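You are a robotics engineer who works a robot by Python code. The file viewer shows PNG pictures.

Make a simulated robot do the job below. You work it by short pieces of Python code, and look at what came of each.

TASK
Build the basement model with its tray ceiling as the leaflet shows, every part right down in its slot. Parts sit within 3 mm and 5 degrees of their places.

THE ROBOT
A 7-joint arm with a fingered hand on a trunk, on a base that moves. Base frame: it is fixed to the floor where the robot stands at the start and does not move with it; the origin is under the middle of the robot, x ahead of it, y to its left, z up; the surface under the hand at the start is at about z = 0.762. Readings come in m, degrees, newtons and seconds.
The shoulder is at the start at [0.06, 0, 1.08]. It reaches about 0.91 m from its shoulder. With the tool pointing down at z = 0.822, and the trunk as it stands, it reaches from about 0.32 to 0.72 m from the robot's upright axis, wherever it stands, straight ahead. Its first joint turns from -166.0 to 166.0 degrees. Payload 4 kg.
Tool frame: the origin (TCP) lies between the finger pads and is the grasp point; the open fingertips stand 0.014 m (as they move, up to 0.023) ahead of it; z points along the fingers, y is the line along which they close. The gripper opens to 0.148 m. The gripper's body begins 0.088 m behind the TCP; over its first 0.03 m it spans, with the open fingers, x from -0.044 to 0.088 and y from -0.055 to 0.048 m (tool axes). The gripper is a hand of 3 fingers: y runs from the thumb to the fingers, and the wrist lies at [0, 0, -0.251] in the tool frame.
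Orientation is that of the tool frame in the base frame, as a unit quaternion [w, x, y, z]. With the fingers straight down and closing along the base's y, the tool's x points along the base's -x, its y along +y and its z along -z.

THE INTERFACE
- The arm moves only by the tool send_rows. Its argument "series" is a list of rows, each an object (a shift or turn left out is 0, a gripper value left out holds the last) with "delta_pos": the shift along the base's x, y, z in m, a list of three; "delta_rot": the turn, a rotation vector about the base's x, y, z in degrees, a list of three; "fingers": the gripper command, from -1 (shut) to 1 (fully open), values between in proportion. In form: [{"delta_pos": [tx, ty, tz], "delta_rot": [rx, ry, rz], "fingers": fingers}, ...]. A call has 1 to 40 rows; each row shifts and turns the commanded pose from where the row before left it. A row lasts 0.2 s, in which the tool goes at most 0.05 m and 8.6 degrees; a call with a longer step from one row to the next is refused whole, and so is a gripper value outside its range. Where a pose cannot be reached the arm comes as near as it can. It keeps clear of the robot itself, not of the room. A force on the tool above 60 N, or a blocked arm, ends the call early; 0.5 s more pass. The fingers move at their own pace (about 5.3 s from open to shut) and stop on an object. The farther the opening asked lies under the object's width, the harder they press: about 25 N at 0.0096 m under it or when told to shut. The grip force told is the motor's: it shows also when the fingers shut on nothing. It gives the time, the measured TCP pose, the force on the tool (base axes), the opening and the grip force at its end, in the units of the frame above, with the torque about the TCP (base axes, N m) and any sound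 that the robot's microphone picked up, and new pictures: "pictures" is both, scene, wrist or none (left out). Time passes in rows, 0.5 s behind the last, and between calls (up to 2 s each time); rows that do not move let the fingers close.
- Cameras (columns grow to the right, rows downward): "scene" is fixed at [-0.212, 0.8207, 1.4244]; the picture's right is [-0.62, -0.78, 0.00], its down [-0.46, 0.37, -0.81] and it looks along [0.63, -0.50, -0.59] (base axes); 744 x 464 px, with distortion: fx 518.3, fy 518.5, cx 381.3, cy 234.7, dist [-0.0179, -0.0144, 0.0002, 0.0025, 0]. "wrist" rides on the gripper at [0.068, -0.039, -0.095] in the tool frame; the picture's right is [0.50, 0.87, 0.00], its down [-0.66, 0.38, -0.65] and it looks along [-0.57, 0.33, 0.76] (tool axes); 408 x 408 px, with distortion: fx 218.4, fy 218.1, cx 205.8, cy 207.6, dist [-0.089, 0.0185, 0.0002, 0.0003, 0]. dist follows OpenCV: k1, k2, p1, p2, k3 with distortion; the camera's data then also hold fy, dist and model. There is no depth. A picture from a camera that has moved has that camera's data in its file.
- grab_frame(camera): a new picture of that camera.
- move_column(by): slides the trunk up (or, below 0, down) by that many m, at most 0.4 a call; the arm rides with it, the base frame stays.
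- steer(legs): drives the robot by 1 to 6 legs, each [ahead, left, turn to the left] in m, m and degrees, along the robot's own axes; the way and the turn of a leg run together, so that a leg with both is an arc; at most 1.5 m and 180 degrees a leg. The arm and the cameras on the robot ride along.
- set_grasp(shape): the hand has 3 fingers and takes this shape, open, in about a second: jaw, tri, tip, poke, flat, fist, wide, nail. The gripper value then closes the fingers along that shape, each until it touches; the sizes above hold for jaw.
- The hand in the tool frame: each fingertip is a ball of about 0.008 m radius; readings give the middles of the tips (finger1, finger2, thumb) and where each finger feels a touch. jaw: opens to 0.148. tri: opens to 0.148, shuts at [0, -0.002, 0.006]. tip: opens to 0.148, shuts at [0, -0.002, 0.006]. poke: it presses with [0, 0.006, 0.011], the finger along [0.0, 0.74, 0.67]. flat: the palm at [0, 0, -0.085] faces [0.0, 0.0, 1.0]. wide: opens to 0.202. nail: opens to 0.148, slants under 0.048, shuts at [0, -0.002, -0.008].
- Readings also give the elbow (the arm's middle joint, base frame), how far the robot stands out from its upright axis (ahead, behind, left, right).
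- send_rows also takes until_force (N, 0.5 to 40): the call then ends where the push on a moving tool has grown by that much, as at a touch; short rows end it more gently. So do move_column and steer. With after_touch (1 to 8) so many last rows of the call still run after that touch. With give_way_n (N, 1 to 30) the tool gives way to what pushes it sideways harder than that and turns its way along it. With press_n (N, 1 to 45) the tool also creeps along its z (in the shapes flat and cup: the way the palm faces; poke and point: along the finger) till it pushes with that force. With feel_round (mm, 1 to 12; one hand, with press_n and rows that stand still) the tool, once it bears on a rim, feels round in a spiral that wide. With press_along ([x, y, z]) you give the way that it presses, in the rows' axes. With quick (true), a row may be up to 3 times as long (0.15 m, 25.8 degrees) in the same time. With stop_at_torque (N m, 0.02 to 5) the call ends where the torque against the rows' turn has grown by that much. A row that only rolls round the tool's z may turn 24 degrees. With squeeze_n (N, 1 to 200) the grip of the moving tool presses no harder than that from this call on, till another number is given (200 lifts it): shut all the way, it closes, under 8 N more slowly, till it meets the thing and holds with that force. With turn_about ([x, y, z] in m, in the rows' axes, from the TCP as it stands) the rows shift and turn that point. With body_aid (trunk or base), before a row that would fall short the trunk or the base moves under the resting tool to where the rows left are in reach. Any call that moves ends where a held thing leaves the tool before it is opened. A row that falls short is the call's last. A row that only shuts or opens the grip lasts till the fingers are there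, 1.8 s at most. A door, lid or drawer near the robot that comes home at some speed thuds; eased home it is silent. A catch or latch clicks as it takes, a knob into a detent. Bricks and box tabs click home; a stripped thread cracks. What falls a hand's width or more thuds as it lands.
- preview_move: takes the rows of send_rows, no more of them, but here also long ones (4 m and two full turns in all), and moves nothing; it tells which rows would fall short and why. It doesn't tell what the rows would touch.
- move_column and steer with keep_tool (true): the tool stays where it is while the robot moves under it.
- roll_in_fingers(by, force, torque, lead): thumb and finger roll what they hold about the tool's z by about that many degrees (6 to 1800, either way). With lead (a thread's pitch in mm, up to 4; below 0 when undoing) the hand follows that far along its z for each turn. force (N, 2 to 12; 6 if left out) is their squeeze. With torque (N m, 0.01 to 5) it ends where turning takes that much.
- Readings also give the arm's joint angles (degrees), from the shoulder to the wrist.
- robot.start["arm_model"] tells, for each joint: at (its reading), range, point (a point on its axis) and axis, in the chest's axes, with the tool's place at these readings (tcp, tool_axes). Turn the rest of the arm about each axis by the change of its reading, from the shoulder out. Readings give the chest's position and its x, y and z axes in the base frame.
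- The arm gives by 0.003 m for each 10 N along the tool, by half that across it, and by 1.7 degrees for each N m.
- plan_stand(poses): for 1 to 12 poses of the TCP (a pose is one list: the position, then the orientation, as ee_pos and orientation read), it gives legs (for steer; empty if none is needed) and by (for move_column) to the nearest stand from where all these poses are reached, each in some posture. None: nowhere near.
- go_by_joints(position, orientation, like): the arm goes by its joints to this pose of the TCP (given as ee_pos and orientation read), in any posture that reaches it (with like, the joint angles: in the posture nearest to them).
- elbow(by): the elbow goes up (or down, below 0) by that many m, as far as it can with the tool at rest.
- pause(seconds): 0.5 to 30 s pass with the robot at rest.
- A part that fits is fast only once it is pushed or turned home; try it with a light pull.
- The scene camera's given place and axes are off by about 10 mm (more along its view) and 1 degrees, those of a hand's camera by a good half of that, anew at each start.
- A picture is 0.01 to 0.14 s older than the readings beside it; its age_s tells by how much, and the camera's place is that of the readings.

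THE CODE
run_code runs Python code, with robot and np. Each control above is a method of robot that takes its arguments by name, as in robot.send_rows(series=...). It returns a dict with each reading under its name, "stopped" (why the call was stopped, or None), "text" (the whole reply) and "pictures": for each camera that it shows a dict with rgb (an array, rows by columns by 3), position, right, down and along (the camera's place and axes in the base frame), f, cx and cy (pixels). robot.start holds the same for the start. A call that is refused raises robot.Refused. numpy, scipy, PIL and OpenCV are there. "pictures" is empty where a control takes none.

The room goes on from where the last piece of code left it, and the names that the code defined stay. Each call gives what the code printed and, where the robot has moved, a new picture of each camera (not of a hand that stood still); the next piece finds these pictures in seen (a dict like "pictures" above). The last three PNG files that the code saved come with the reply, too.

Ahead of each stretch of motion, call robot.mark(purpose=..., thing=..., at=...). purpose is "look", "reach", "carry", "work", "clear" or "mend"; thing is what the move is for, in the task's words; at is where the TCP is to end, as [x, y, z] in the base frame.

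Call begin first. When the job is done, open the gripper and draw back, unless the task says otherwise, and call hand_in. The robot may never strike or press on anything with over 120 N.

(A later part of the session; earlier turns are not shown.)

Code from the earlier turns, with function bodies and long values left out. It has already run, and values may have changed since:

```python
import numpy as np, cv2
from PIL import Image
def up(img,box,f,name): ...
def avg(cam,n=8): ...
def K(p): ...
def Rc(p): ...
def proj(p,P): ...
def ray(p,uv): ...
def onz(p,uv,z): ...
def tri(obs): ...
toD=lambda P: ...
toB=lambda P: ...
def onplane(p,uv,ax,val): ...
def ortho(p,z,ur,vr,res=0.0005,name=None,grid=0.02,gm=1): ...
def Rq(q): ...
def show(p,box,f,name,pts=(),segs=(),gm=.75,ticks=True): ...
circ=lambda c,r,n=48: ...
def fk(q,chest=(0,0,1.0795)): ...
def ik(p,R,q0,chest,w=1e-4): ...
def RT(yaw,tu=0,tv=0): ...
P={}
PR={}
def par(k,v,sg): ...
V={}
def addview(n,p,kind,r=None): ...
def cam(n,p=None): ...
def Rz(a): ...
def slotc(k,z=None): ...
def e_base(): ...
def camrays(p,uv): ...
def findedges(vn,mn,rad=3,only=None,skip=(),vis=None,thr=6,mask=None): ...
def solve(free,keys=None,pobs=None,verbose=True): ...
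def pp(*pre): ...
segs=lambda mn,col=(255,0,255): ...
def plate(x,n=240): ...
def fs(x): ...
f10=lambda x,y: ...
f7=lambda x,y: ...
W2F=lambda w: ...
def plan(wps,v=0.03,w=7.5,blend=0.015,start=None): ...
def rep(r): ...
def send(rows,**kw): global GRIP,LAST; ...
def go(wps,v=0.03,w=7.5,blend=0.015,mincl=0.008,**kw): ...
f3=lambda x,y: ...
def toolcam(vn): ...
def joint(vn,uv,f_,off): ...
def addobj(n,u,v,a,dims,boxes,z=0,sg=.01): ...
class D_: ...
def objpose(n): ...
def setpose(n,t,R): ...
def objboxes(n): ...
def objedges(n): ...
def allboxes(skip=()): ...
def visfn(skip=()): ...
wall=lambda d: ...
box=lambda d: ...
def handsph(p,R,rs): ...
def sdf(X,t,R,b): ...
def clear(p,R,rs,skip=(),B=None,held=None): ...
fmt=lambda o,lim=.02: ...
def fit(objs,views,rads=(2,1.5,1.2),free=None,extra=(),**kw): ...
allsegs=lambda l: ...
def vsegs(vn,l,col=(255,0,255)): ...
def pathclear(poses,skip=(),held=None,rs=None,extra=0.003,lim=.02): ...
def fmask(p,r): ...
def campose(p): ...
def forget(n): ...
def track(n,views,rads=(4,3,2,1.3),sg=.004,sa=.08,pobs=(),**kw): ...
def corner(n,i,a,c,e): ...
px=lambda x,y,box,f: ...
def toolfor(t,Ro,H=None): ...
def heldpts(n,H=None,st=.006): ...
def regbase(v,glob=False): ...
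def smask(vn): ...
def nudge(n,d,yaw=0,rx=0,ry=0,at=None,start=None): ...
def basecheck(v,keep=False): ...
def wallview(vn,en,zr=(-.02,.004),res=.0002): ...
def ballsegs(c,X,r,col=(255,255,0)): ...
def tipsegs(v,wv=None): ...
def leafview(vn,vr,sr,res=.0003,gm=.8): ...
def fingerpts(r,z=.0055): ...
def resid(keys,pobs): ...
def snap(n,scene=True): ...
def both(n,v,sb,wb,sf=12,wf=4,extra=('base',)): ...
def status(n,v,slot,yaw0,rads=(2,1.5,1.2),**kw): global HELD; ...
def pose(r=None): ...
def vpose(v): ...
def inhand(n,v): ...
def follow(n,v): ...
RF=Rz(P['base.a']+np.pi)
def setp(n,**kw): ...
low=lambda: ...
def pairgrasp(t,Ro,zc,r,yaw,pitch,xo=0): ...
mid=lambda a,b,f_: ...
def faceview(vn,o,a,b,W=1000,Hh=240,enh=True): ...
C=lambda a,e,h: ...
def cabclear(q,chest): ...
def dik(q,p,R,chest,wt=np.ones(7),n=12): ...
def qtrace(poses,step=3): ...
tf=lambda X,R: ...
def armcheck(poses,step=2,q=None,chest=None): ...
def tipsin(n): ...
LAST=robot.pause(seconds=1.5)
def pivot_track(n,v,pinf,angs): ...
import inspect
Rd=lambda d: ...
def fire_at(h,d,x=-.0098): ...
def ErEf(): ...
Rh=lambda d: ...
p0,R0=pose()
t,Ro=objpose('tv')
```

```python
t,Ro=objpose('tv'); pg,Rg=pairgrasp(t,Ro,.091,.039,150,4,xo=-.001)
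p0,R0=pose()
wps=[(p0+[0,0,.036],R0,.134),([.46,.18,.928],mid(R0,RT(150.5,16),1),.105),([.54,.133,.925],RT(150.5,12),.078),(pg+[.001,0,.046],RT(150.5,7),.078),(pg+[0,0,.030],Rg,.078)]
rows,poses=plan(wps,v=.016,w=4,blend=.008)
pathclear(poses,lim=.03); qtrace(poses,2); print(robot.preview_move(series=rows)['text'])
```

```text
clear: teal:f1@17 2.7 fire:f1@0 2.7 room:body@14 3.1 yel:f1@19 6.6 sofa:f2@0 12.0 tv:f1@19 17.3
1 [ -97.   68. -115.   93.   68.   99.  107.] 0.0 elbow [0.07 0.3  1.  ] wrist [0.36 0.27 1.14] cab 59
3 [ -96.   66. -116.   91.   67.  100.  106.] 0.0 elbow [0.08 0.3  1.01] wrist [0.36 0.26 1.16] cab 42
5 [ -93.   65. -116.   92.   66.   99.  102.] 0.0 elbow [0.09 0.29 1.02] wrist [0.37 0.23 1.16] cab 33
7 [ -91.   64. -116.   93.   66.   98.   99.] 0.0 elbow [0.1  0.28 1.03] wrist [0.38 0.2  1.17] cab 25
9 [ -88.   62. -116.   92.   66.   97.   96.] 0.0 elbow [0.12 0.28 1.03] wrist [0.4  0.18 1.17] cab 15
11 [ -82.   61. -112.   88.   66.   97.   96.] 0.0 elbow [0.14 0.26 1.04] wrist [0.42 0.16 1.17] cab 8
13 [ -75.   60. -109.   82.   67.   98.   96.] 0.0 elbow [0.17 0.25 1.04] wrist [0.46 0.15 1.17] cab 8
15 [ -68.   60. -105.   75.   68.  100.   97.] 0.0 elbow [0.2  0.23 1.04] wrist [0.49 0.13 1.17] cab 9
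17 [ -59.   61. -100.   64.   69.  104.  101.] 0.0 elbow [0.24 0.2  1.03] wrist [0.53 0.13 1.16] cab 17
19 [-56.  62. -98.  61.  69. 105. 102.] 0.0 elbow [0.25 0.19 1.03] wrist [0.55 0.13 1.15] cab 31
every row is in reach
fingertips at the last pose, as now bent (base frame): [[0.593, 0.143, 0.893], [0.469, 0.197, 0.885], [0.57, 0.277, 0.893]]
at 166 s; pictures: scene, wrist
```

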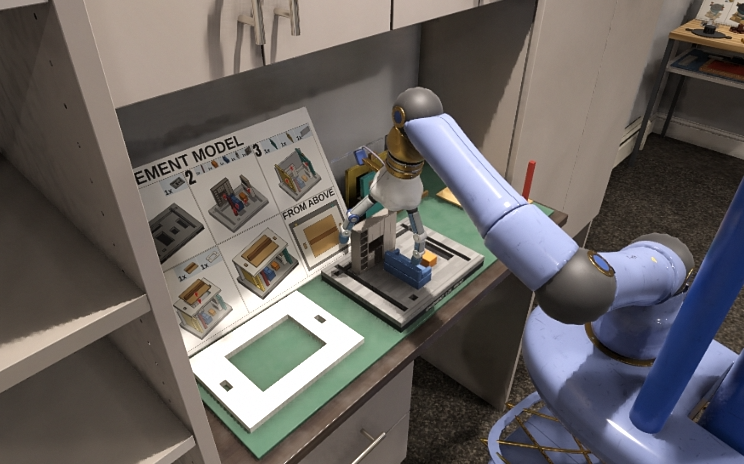

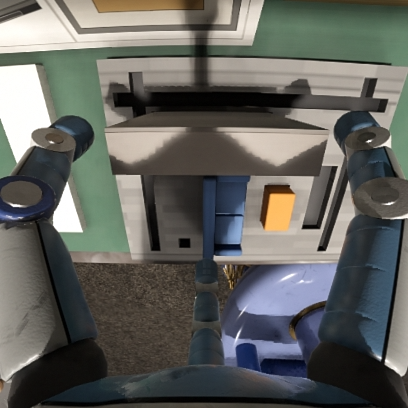

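```python
wps=[(p0+[0,0,.033],RT(151,15),.134),([.43,.19,.912],RT(150.5,22),.112),([.50,.165,.908],RT(150.5,24),.084),([.569,.160,.910],RT(150.5,18),.078),(pg+[.002,.012,.034],RT(150.5,8),.078),(pg+[.001,0,.026],Rg,.078)]
rows,poses=plan(wps,v=.016,w=4,blend=.008)
pathclear(poses,lim=.03); pathclear(poses[4:],lim=.03);qtrace(poses,2); print(robot.preview_move(series=rows)['text'])
for i,(p,R,w_) in enumerate(poses): print(i,np.round(p,3),fmt(clear(p,R,w_/2+.011),.02))
```

```text
clear: fire:f1@0 2.7 yel:f1@21 4.6 teal:f1@21 6.8 sofa:f2@0 11.9 tv:th@21 14.3 leaf:th@17 16.4 room:body@18 23.6
clear: fire:th@0 -0.1 yel:f1@17 4.6 teal:f1@17 6.8 tv:th@17 14.3 leaf:th@13 16.4 sofa:f2@0 17.7 room:body@14 23.6
1 [ -98.   69. -116.   94.   68.   98.  106.] 0.0 elbow [0.06 0.3  1.  ] wrist [0.36 0.27 1.14] cab 63
3 [ -98.   68. -118.   95.   68.   97.  104.] 0.0 elbow [0.06 0.3  1.01] wrist [0.35 0.25 1.15] cab 57
5 [ -99.   68. -119.  100.   67.   94.   99.] 0.0 elbow [0.06 0.3  1.01] wrist [0.34 0.22 1.15] cab 63
7 [ -98.   67. -121.  105.   68.   91.   94.] 0.0 elbow [0.06 0.3  1.01] wrist [0.34 0.19 1.14] cab 67
9 [ -94.   66. -118.  103.   69.   89.   93.] 0.0 elbow [0.08 0.29 1.02] wrist [0.36 0.18 1.14] cab 58
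11 [ -89.   66. -116.  100.   71.   88.   92.] 0.0 elbow [0.11 0.29 1.02] wrist [0.39 0.17 1.14] cab 47
13 [ -84.   65. -112.   94.   72.   88.   93.] 0.0 elbow [0.14 0.28 1.02] wrist [0.42 0.16 1.14] cab 38
15 [ -76.   63. -108.   84.   72.   91.   96.] 0.0 elbow [0.17 0.26 1.02] wrist [0.46 0.16 1.15] cab 33
17 [ -68.   63. -104.   74.   72.   95.   99.] 0.0 elbow [0.21 0.23 1.03] wrist [0.5  0.16 1.15] cab 29
19 [ -61.   62. -100.   66.   70.  102.  101.] 0.0 elbow [0.24 0.21 1.03] wrist [0.53 0.14 1.15] cab 30
21 [-57.  62. -98.  61.  70. 105. 101.] 0.0 elbow [0.25 0.19 1.02] wrist [0.55 0.13 1.14] cab 35
every row is in reach
fingertips at the last pose, as now bent (base frame): [[0.594, 0.143, 0.889], [0.47, 0.197, 0.882], [0.571, 0.277, 0.889]]
0 [0.418 0.267 0.883] fire:f1 3.6 sofa:f2 16.1
1 [0.418 0.266 0.895] fire:f1 7.2
2 [0.418 0.263 0.907] fire:f1 18.3
3 [0.42  0.251 0.91 ] fire:th 16.2
4 [0.423 0.236 0.911] fire:th 17.0
5 [0.425 0.221 0.911] fire:th 18.0
6 [0.427 0.206 0.912] fire:th 18.9
7 [0.432 0.193 0.912] fire:th 19.8
8 [0.443 0.185 0.911] 
9 [0.458 0.18  0.91 ] 
10 [0.472 0.175 0.91 ] 
11 [0.486 0.17  0.909] 
12 [0.501 0.166 0.908] 
13 [0.516 0.164 0.908] 
14 [0.531 0.163 0.909] teal:f1 11.5
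15 [0.546 0.162 0.909] teal:f1 7.3
16 [0.56 0.16 0.91] teal:f1 8.6 leaf:th 17.1 yel:f1 18.3
17 [0.568 0.156 0.908] yel:f1 9.4 teal:f1 10.3 leaf:th 16.6
18 [0.569 0.15  0.905] yel:f1 6.1 teal:f1 7.7
19 [0.569 0.143 0.901] yel:f1 5.7 teal:f1 7.0 tv:f1 18.8
20 [0.568 0.135 0.896] yel:f1 4.8 teal:f1 6.8 tv:f1 14.8
21 [0.568 0.13  0.893] yel:f1 5.0 teal:f1 7.0 tv:th 14.3
at 166 s; pictures: scene, wrist
```

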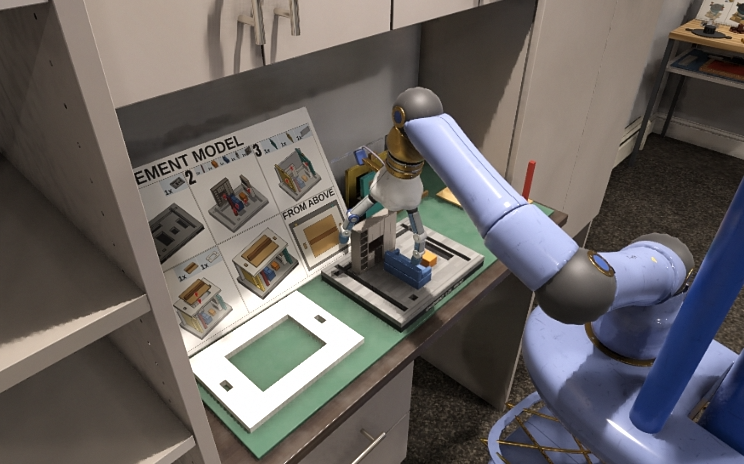

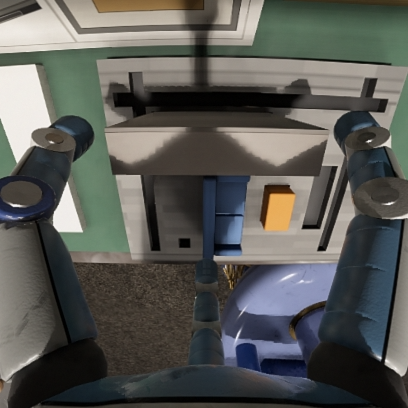

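```python
wps=[(p0+[0,0,.034],RT(151,15),.134),([.43,.19,.913],RT(150.5,22),.110),([.50,.165,.912],RT(150.5,24),.080),([.569,.158,.913],RT(150.5,18),.078),(pg+[.001,.008,.034],RT(150.5,7),.078)]
rows,poses=plan(wps,v=.016,w=4,blend=.008); pathclear(poses,lim=.03)
robot.mark(purpose='reach',thing='TV unit',at=toB(pg).tolist())
go(wps,v=.016,w=4,blend=.008)
snap('w46'); regbase('w46')
both(['tv','teal','yel','fire'],'46',(330,130,440,290),(0,0,408,408),6,2.5,extra=('base','gray'))
```

```text
clear: fire:f1@0 2.8 teal:f1@20 6.1 yel:f1@20 6.4 sofa:f2@0 12.0 leaf:th@17 18.8 tv:f1@20 18.9 room:body@18 21.5
rows 21 cabinet mm [69 56 59 64 63 48 38 31 27 26 28] min 26 ik err 0.0 q [-59.  62. -99.  64.  70. 103. 101.]
t 170.5 stop: None | pos [566.  137.2 899.8] yaw 150.5 zaxis [ 0.1193 -0.0028 -0.9928] F [ 0.   0.  -0.2] T [-0.01 -0.02 -0.01] w 0.0774 grip 0.0
   tips [[41.3, 22.4, 5.4], [-39.6, 24.0, 5.9], [-0.1, -47.3, 5.9]] q [-59.8, 59.9, -96.2, 64.2, 66.5, 101.1, 102.1] chest z 0.8635 cab 29
    ["joints allow a turn about the tool's z of: [70.0, -290.0]"]
w46.tx 0.4±0.3; w46.rx 0.8±1.0; w46.ty -0.5±0.3; w46.ry 0.1±1.1; w46.tz -0.6±0.4; w46.rz 0.2±1.1
at 170 s; pictures: scene, wrist, a.png
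```

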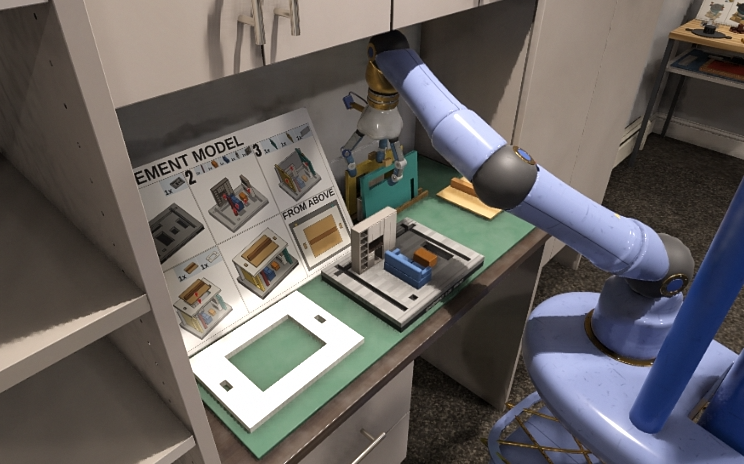

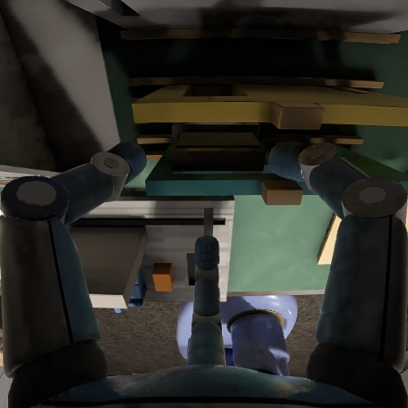

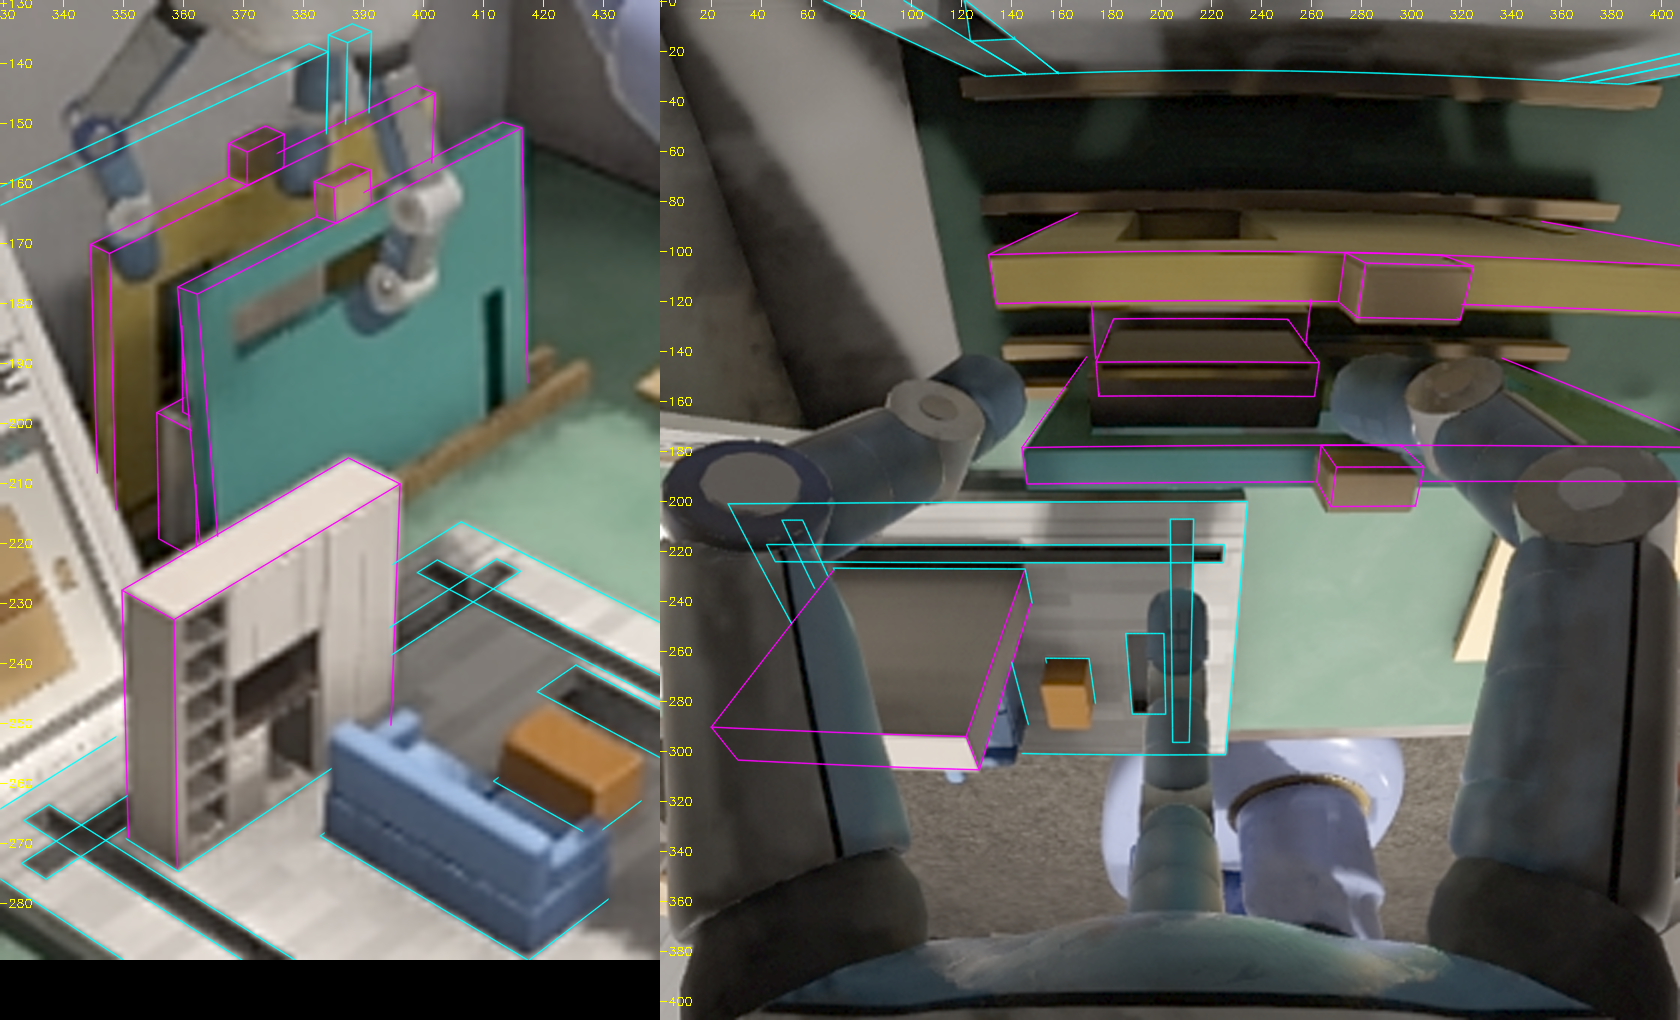

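```python
pw=avg('wrist',16)
c=dict(cam('w46')); c['rgb']=np.clip(pw['rgb']*2.6,0,255)
show(c,(150,105,290,200),10,'a.png',gm=.7)
ps=avg('scene',12); c2=dict(cam('s46')); c2['rgb']=np.clip(ps['rgb']*1.6,0,255)
show(c2,(340,150,410,230),12,'b.png',gm=.6)
print([ (k,np.round(vpose(k)[0],3).tolist()) for k in V if k[0]=='w'])
```

```text
[('w0', [0.341, 0.204, 1.062]), ('w1', [0.312, 0.208, 0.881]), ('w2', [0.45, -0.0, 0.905]), ('w3', [0.565, -0.062, 0.843]), ('w4', [0.57, -0.058, 0.795]), ('w5', [0.57, -0.058, 0.795]), ('w6', [0.366, 0.201, 0.826]), ('w7', [0.365, 0.198, 0.816]), ('w8', [0.361, 0.198, 0.81]), ('w9', [0.363, 0.197, 0.81]), ('w10', [0.363, 0.198, 0.809]), ('w11', [0.37, 0.183, 0.856]), ('w12', [0.645, -0.096, 0.858]), ('w13', [0.656, -0.099, 0.822]), ('w14', [0.375, 0.26, 0.853]), ('w15', [0.374, 0.259, 0.845]), ('w16', [0.373, 0.259, 0.833]), ('w17', [0.598, 0.02, 0.897]), ('w18', [0.607, 0.022, 0.872]), ('w19', [0.607, 0.022, 0.872]), ('w20', [0.608, -0.014, 0.891]), ('w21', [0.48, 0.262, 0.903]), ('w22', [0.478, 0.263, 0.895]), ('w23', [0.478, 0.263, 0.895]), ('w24', [0.48, 0.262, 0.894]), ('w25', [0.479, 0.262, 0.885]), ('w26', [0.57, 0.13, 0.893]), ('w27', [0.368, 0.167, 0.896]), ('w27b', [0.368, 0.167, 0.896]), ('w28', [0.346, 0.175, 0.882]), ('w29', [0.386, 0.117, 0.883]), ('w30', [0.386, 0.126, 0.846]), ('w31', [0.393, 0.157, 0.944]), ('w32', [0.48, 0.261, 0.915]), ('w33', [0.452, 0.172, 0.865]), ('w34', [0.452, 0.171, 0.828]), ('w35', [0.452, 0.172, 0.829]), ('w36', [0.402, 0.122, 0.904]), ('w37', [0.402, 0.122, 0.904]), ('w38', [0.402, 0.122, 0.904]), ('w39', [0.434, 0.269, 0.883]), ('w40', [0.442, 0.267, 0.875]), ('w41', [0.443, 0.267, 0.867]), ('w42', [0.436, 0.267, 0.863]), ('w43', [0.418, 0.266, 0.878]), ('w44', [0.418, 0.267, 0.877]), ('w45',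 [0.418, 0.267, 0.877]), ('w46', [0.566, 0.138, 0.9])]
at 170 s; pictures: a.png, b.png
```

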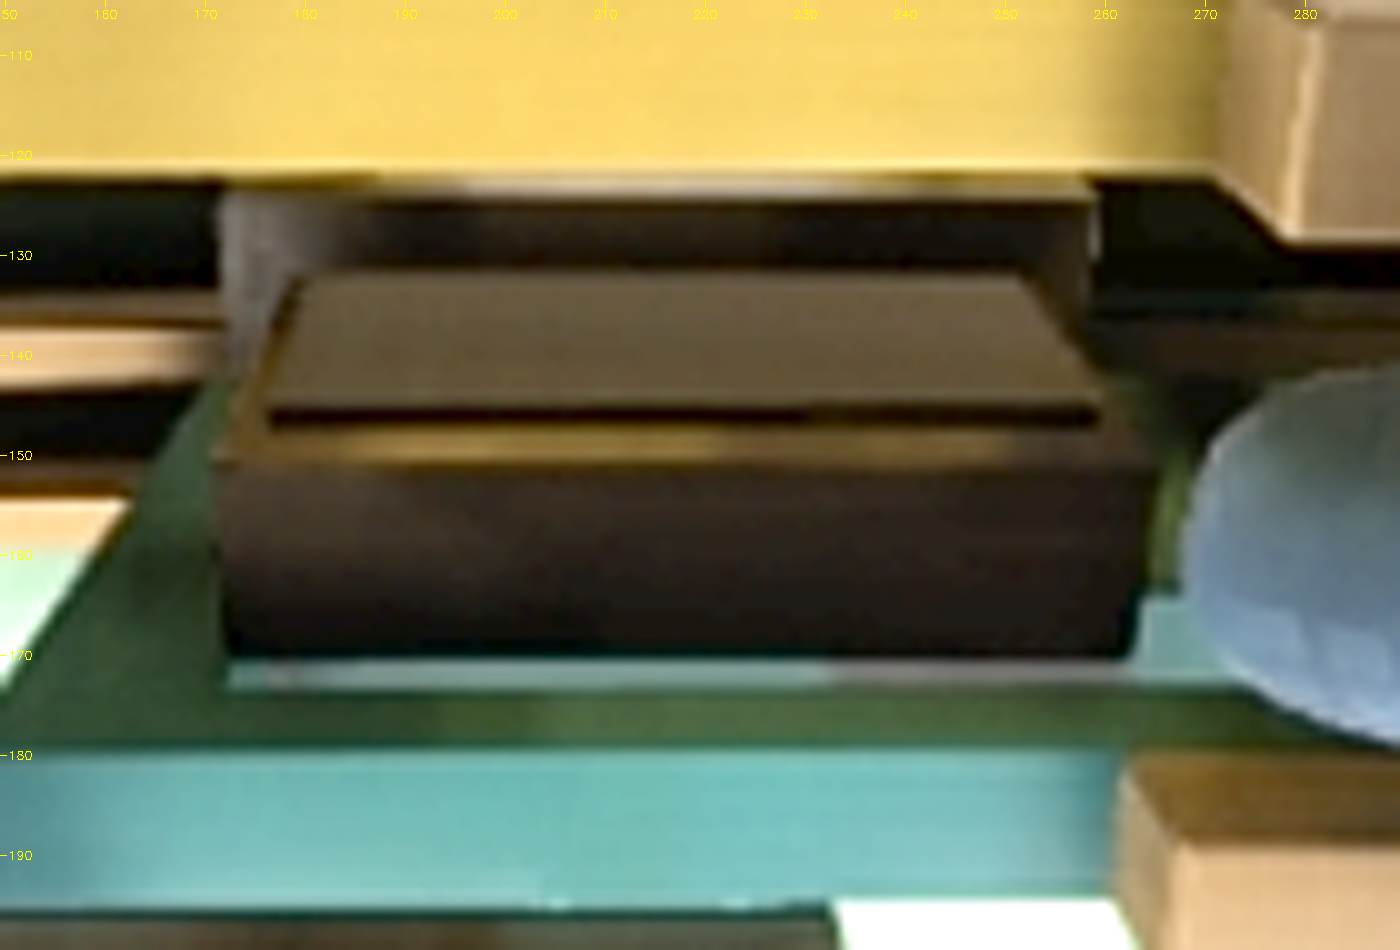

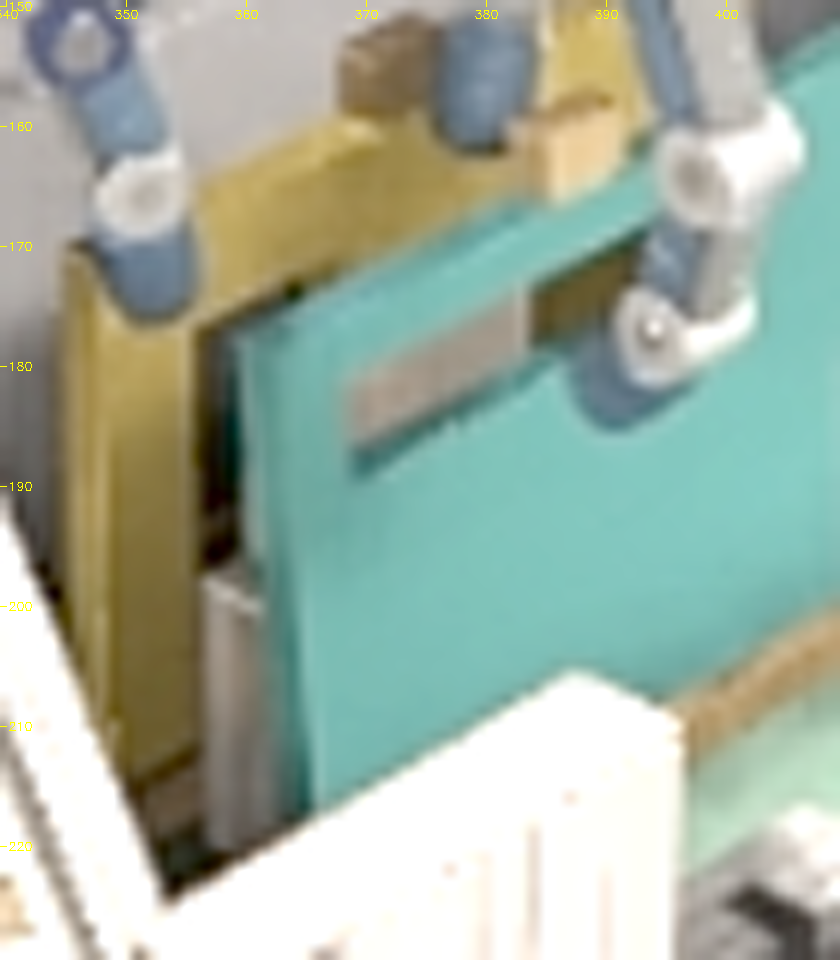

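```python
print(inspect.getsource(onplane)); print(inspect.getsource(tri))
print(toD(cam('w26')['position']),toD(cam('w46')['position']))
c=dict(cam('w26')); c['rgb']=np.clip(c['rgb']*2.0,0,255)
show(c,(110,70,330,290),5,'a.png',segs=vsegs('w26',['tv']),gm=.7)
for z in (.866,.871,.876,.881):
    print(z,np.round(np.array([onplane(cam('w46'),q,z) for q in [(171,151),(265.5,151.3),(263,170.3),(172.3,170.2)]]).reshape(4,3)*1000,1).tolist())
```

```text
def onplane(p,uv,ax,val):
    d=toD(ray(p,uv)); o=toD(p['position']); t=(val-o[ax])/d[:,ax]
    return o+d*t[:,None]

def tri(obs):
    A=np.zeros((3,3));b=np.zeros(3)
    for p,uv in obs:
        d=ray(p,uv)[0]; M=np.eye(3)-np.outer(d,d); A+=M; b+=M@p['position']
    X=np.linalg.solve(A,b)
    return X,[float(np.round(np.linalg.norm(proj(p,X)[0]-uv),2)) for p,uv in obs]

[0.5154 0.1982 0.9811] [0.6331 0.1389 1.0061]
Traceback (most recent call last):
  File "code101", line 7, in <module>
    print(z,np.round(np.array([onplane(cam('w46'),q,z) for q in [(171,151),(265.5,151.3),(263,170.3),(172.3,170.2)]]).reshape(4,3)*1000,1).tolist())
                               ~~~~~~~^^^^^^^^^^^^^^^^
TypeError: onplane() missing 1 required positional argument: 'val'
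at 170 s; pictures: a.png
```

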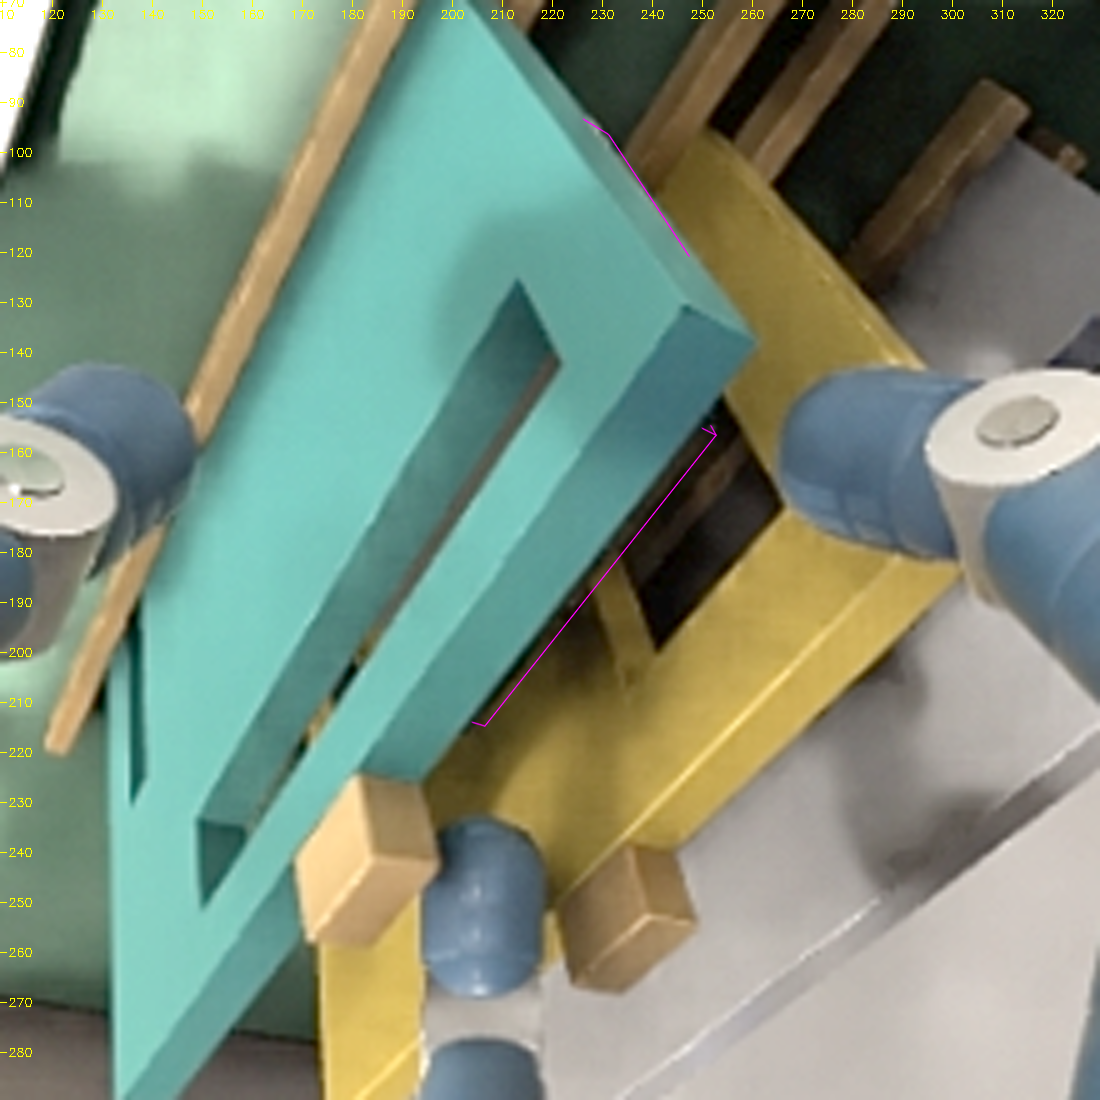

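```python
for z in (.866,.871,.876,.881):
    print(z,np.round(onplane(cam('w46'),[(171,151),(265.5,151.3),(263,170.3),(172.3,170.2)],2,z)*1000,1).tolist())
for z in (.821,.826,.831): print(z,np.round(onplane(cam('w46'),[(178,132),(252.5,132),(171.5,124.5),(259,124.5)],2,z)*1000,1).tolist())
ims=[]
for v in ('w3','w12','w17','w20'):
    c=dict(cam(v)); q=proj(c,toB(np.array([.585,.115,.86])))[0]; print(v,toD(c['position']),q)
    x0=int(np.clip(q[0]-70,0,268)); y0=int(np.clip(q[1]-70,0,268)); c['rgb']=np.clip(c['rgb']*1.6,0,255)
    ims.append(show(c,(x0,y0,x0+140,y0+140),5,None,segs=vsegs(v,['tv']),gm=.7))
Image.fromarray(np.vstack([np.hstack(ims[:2]),np.hstack(ims[2:])])).save('a.png')
```

```text
0.866 [[584.3, 161.6, 866.0], [584.7, 98.8, 866.0], [571.0, 98.5, 866.0], [570.4, 161.7, 866.0]]
0.871 [[586.0, 160.8, 871.0], [586.5, 100.3, 871.0], [573.2, 99.9, 871.0], [572.7, 160.9, 871.0]]
0.876 [[587.7, 160.0, 876.0], [588.2, 101.7, 876.0], [575.4, 101.4, 876.0], [574.9, 160.1, 876.0]]
0.881 [[589.5, 159.2, 881.0], [589.9, 103.1, 881.0], [577.6, 102.8, 881.0], [577.1, 159.3, 881.0]]
0.821 [[585.1, 161.8, 821.0], [585.8, 99.4, 821.0], [591.3, 166.8, 821.0], [592.1, 94.8, 821.0]]
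0.826 [[586.4, 161.2, 826.0], [587.1, 100.5, 826.0], [592.4, 166.1, 826.0], [593.2, 95.9, 826.0]]
0.831 [[587.7, 160.6, 831.0], [588.4, 101.6, 831.0], [593.5, 165.3, 831.0], [594.3, 97.1, 831.0]]
w3 [ 0.4952 -0.1182  0.9296] [331.2489 301.1534]
w12 [ 0.6011 -0.1569  0.9564] [356.2209 332.1801]
w17 [0.5397 0.0868 0.9836] [276.0942  -5.1715]
w20 [0.5682 0.053  0.9884] [ 340.6925 -135.3041]
at 170 s; pictures: a.png
```

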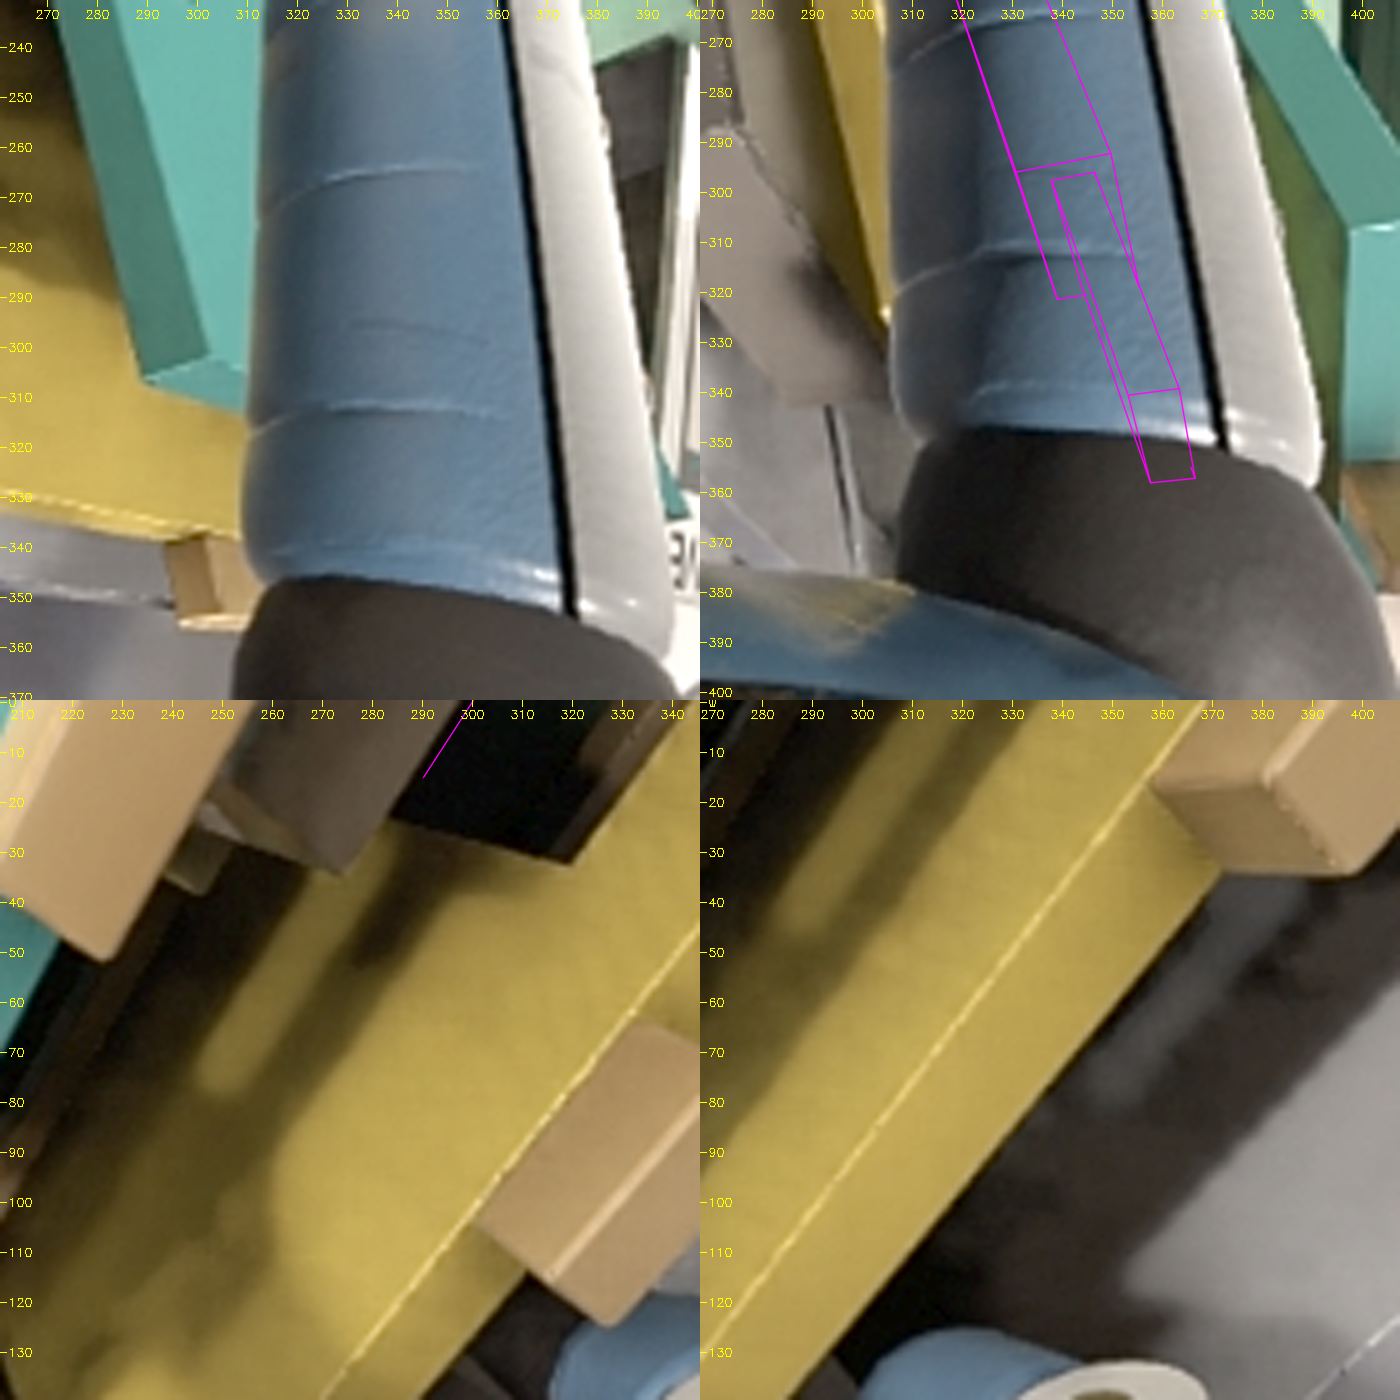

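```python
X_,e=tri([(cam('w17'),(275.5,34.5)),(cam('w46'),(265.5,151.3))]); print(toD(X_),e)
X_,e=tri([(cam('w17'),(247,39)),(cam('w46'),(259,124.5))]); print(toD(X_),e)
X_,e=tri([(cam('s46'),(356.3,197.2)),(cam('w46'),(171.5,124.5))]); print(toD(X_),e)
for u_ in (.574,.576,.578): print(onplane(cam('s46'),[(383.5,175)],0,u_))
```

```text
[0.5882 0.1015 0.8758] [0.25, 0.15]
[0.5944 0.0967 0.8305] [0.78, 0.53]
[0.5938 0.1657 0.8308] [0.21, 0.62]
[[0.574  0.1027 0.8678]]
[[0.576  0.1005 0.8662]]
[[0.578  0.0983 0.8645]]
at 170 s; pictures: none, as the robot has not moved
```

```python
for k,x in dict(u=.5845,v=.1309,x=.019,y=.069,h=.059,t=.0128,H=.1044,y2=.0586,o=0).items(): P['tv.'+k]=x; PR['tv.'+k]=(x,.0005)
P['tv.a']=np.radians(.5)
both(['tv'],'46',(340,150,410,230),(150,105,290,200),10,7,extra=('teal',))
t,Ro=objpose('tv')
for xo in (-.003,-.002,-.001,0):
  for pitch in (0,3):
    p,R=pairgrasp(t,Ro,.0945,.0407,150,pitch,xo=xo)
    print(xo,pitch,np.round(p,4),fmt(clear(p,R,.0475),.012),'|',fmt(clear(p,R,[.0407,.022,.0407]),.012))
```

```text
-0.003 0 [0.5612 0.1307 0.8715] teal:f1 1.4 tv:f1 2.8 yel:f1 8.7 | tv:f1 -3.1 teal:f1 -1.9 yel:f1 9.3
-0.003 3 [0.5609 0.1307 0.8704] teal:f1 1.4 tv:f1 2.8 yel:f1 10.4 | tv:th -3.1 teal:f1 -1.9 yel:f1 11.2
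-0.002 0 [0.5622 0.1307 0.8715] teal:f1 2.4 tv:f1 2.8 yel:f1 7.8 | tv:f1 -3.1 teal:f1 -0.9 yel:f1 8.3
-0.002 3 [0.5619 0.1307 0.8704] teal:f1 2.4 tv:f1 2.8 yel:f1 9.4 | tv:f1 -3.1 teal:f1 -0.9 yel:f1 10.2
-0.001 0 [0.5632 0.1307 0.8715] tv:f1 2.8 teal:f1 3.4 yel:f1 7.0 | tv:f1 -3.1 teal:f1 0.1 yel:f1 7.3
-0.001 3 [0.5629 0.1307 0.8704] tv:th 2.8 teal:f1 3.4 yel:f1 8.4 | tv:th -3.1 teal:f1 0.1 yel:f1 9.3
0 0 [0.5642 0.1307 0.8715] tv:f1 2.8 teal:f1 4.4 yel:f1 6.0 | tv:f1 -3.1 teal:f1 1.1 yel:f1 6.4
0 3 [0.5639 0.1307 0.8704] tv:th 2.8 teal:f1 4.4 yel:f1 7.4 | tv:th -3.1 teal:f1 1.1 yel:f1 8.3
at 170 s; pictures: a.png
```

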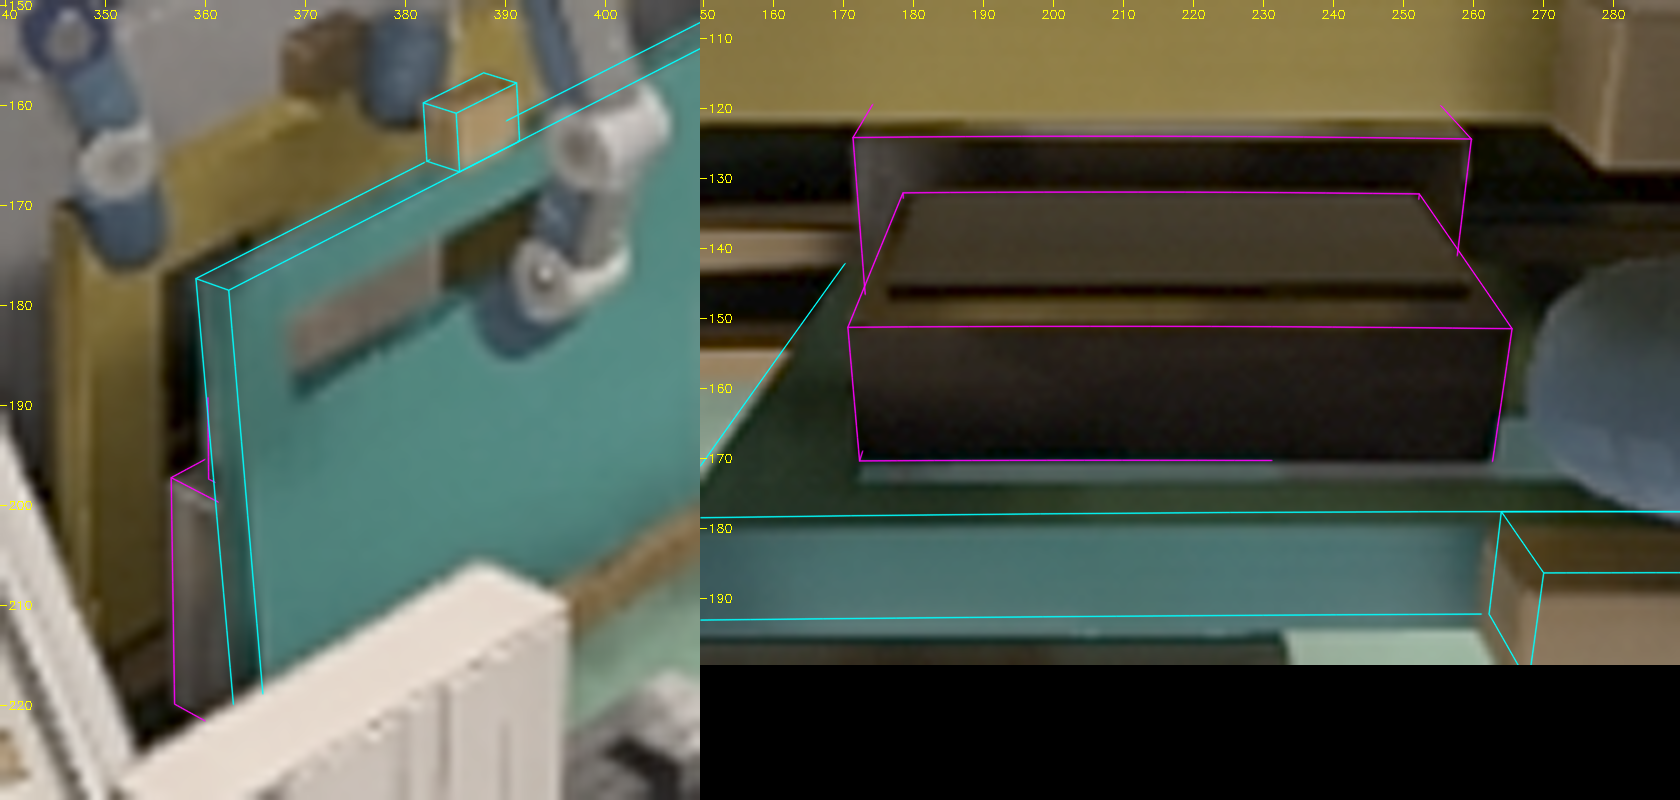

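```python
pg,Rg=pairgrasp(t,Ro,.0945,.0407,150,3,xo=-.0025)
wps=[(pg+[.003,0,.022],Rg,.083),(pg+[.001,0,.008],Rg,.083),(pg,Rg,.083)]
rows,poses=plan(wps,v=.006,w=3,blend=.003); pathclear(poses,extra=0)
go(wps,v=.006,w=3,blend=.003,until_force=4)
snap('w47'); regbase('w47'); tipsin('tv'); print(pose()[0]-pg)
both(['tv'],'47',(340,130,420,230),(100,70,320,260),8,4,extra=('teal','yel'))
```

```text
clear: teal:f1@7 2.7 tv:th@5 4.5 yel:f1@2 7.6
rows 8 cabinet mm [30 36 45 55] min 30 ik err 0.0 q [-59.  62. -94.  66.  66. 102. 100.]
t 172.4 stop: None | pos [562.1 130.  871. ] yaw 150.8 zaxis [ 0.0525  0.0055 -0.9986] F [-0.4  0.5 -1.3] T [0.   0.03 0.04] w 0.0824 grip 0.1
   tips [[43.1, 25.6, 6.2], [-43.6, 25.5, 6.6], [0.2, -48.6, 6.5]] q [-58.9, 58.3, -88.6, 66.1, 61.4, 98.2, 101.6] chest z 0.864 cab 57
    ["joints allow a turn about the tool's z of: [70.0, -300.0]"]
w47.tx 0.1±0.3; w47.rx -1.2±1.0; w47.ty 0.5±0.3; w47.ry -0.2±1.1; w47.tz -0.3±0.4; w47.rz 0.1±1.2
tips in part [[3.2, -43.4, 94.5], [-71.9, -0.3, 90.1], [2.8, 42.3, 94.6]]
[0.0013 0.0002 0.0006]
at 172 s; pictures: scene, wrist, a.png
```

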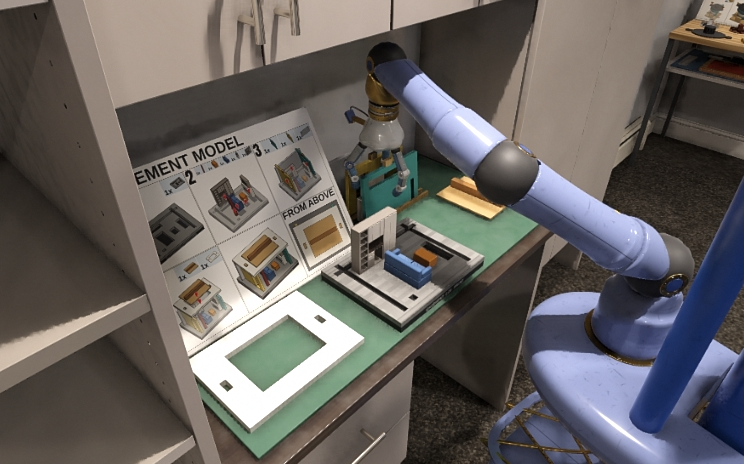

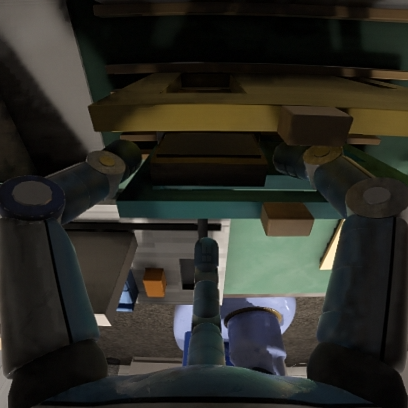

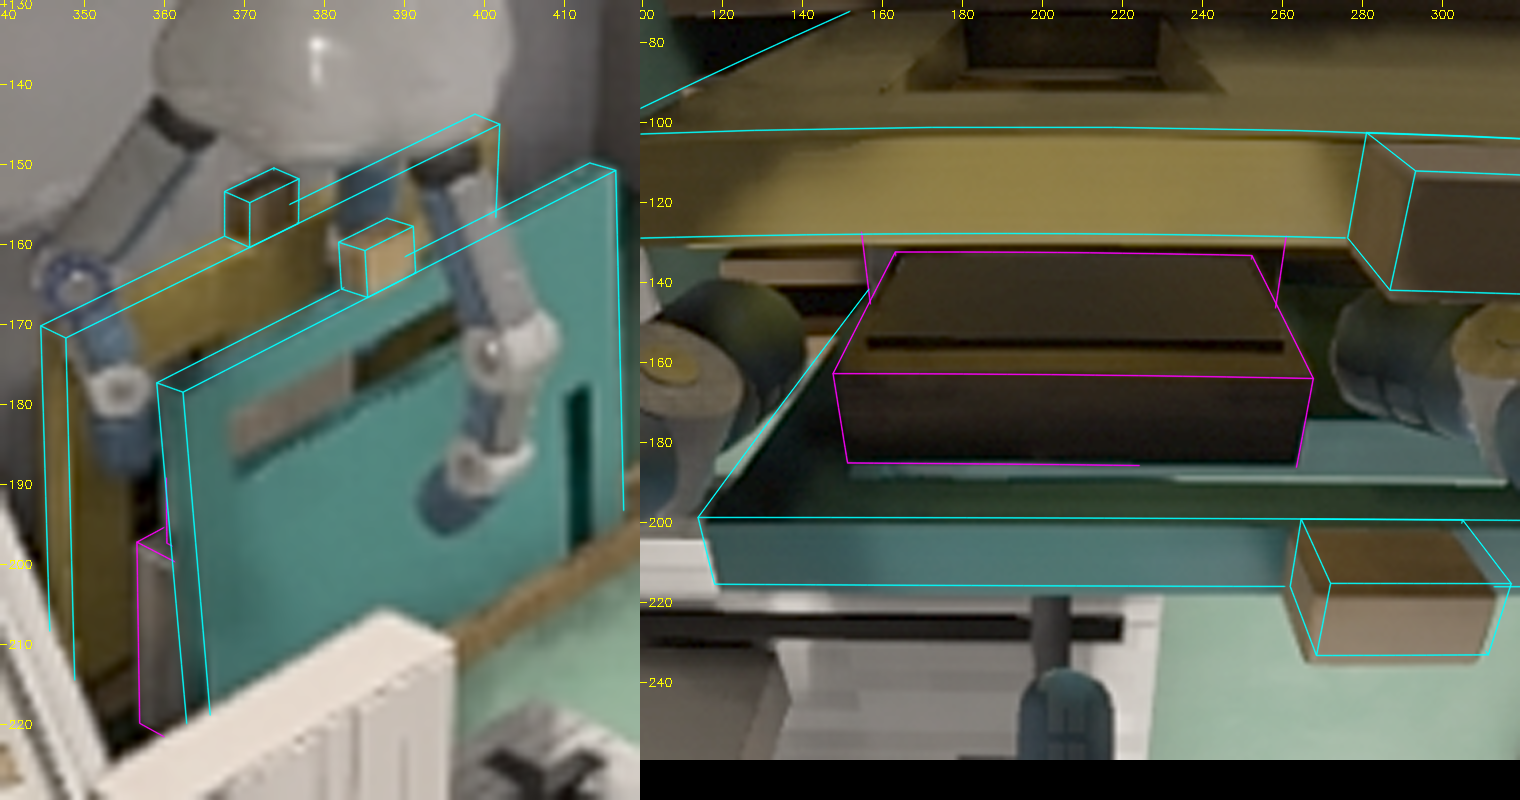

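```python
send([{'delta_pos':toB(np.array([-.0015,.0004,0])).tolist()},{'fingers':W2F(.028)},{}],squeeze_n=7)
snap('w48'); regbase('w48'); track('tv',['w48'],(4,3,2,1.3)); tipsin('tv'); HELD=inhand('tv','w48')
both(['tv'],'48',(340,130,420,230),(100,70,320,260),8,4,extra=('teal','yel'))
```

```text
t 174.1 stop: None | pos [560.6 131.9 870.4] yaw 150.8 zaxis [ 0.0525  0.0055 -0.9986] F [-0.3 -0.3 -0.7] T [0.01 0.01 0.01] w 0.0572 grip 6.9
   tips [[33.7, 23.9, 6.3], [-17.7, 9.4, 2.6], [0.2, -38.0, 5.9]] q [-59.4, 58.2, -88.8, 66.8, 61.2, 98.1, 101.5] chest z 0.864 cab 57
    ['mean force: [-0.13, 0.01, -0.15]', 'touch: [[0.0308, 0.0178, 0.0059], -, [0.0026, -0.0334, 0.006]]', "joints allow a turn about the tool's z of: [70.0, -300.0]"]
w48.tx -0.6±0.3; w48.rx 0.7±1.0; w48.ty -0.4±0.3; w48.ry -1.7±1.1; w48.tz -0.3±0.4; w48.rz 0.8±1.2
n 37 median px 0.19199757749702295
tv pos [590.4 124.9 771.9] yaw,rx,ry [ 1.87 -5.85 -3.31] sd [0.44 0.84 0.85 0.67 0.82 0.37]
tips in part [[-7.2, -39.2, 90.3], [-43.6, -0.8, 98.1], [-3.7, 30.6, 98.0]]
in hand [ 24.7  -5.3 100.1]
at 174 s; pictures: scene, wrist, a.png
```

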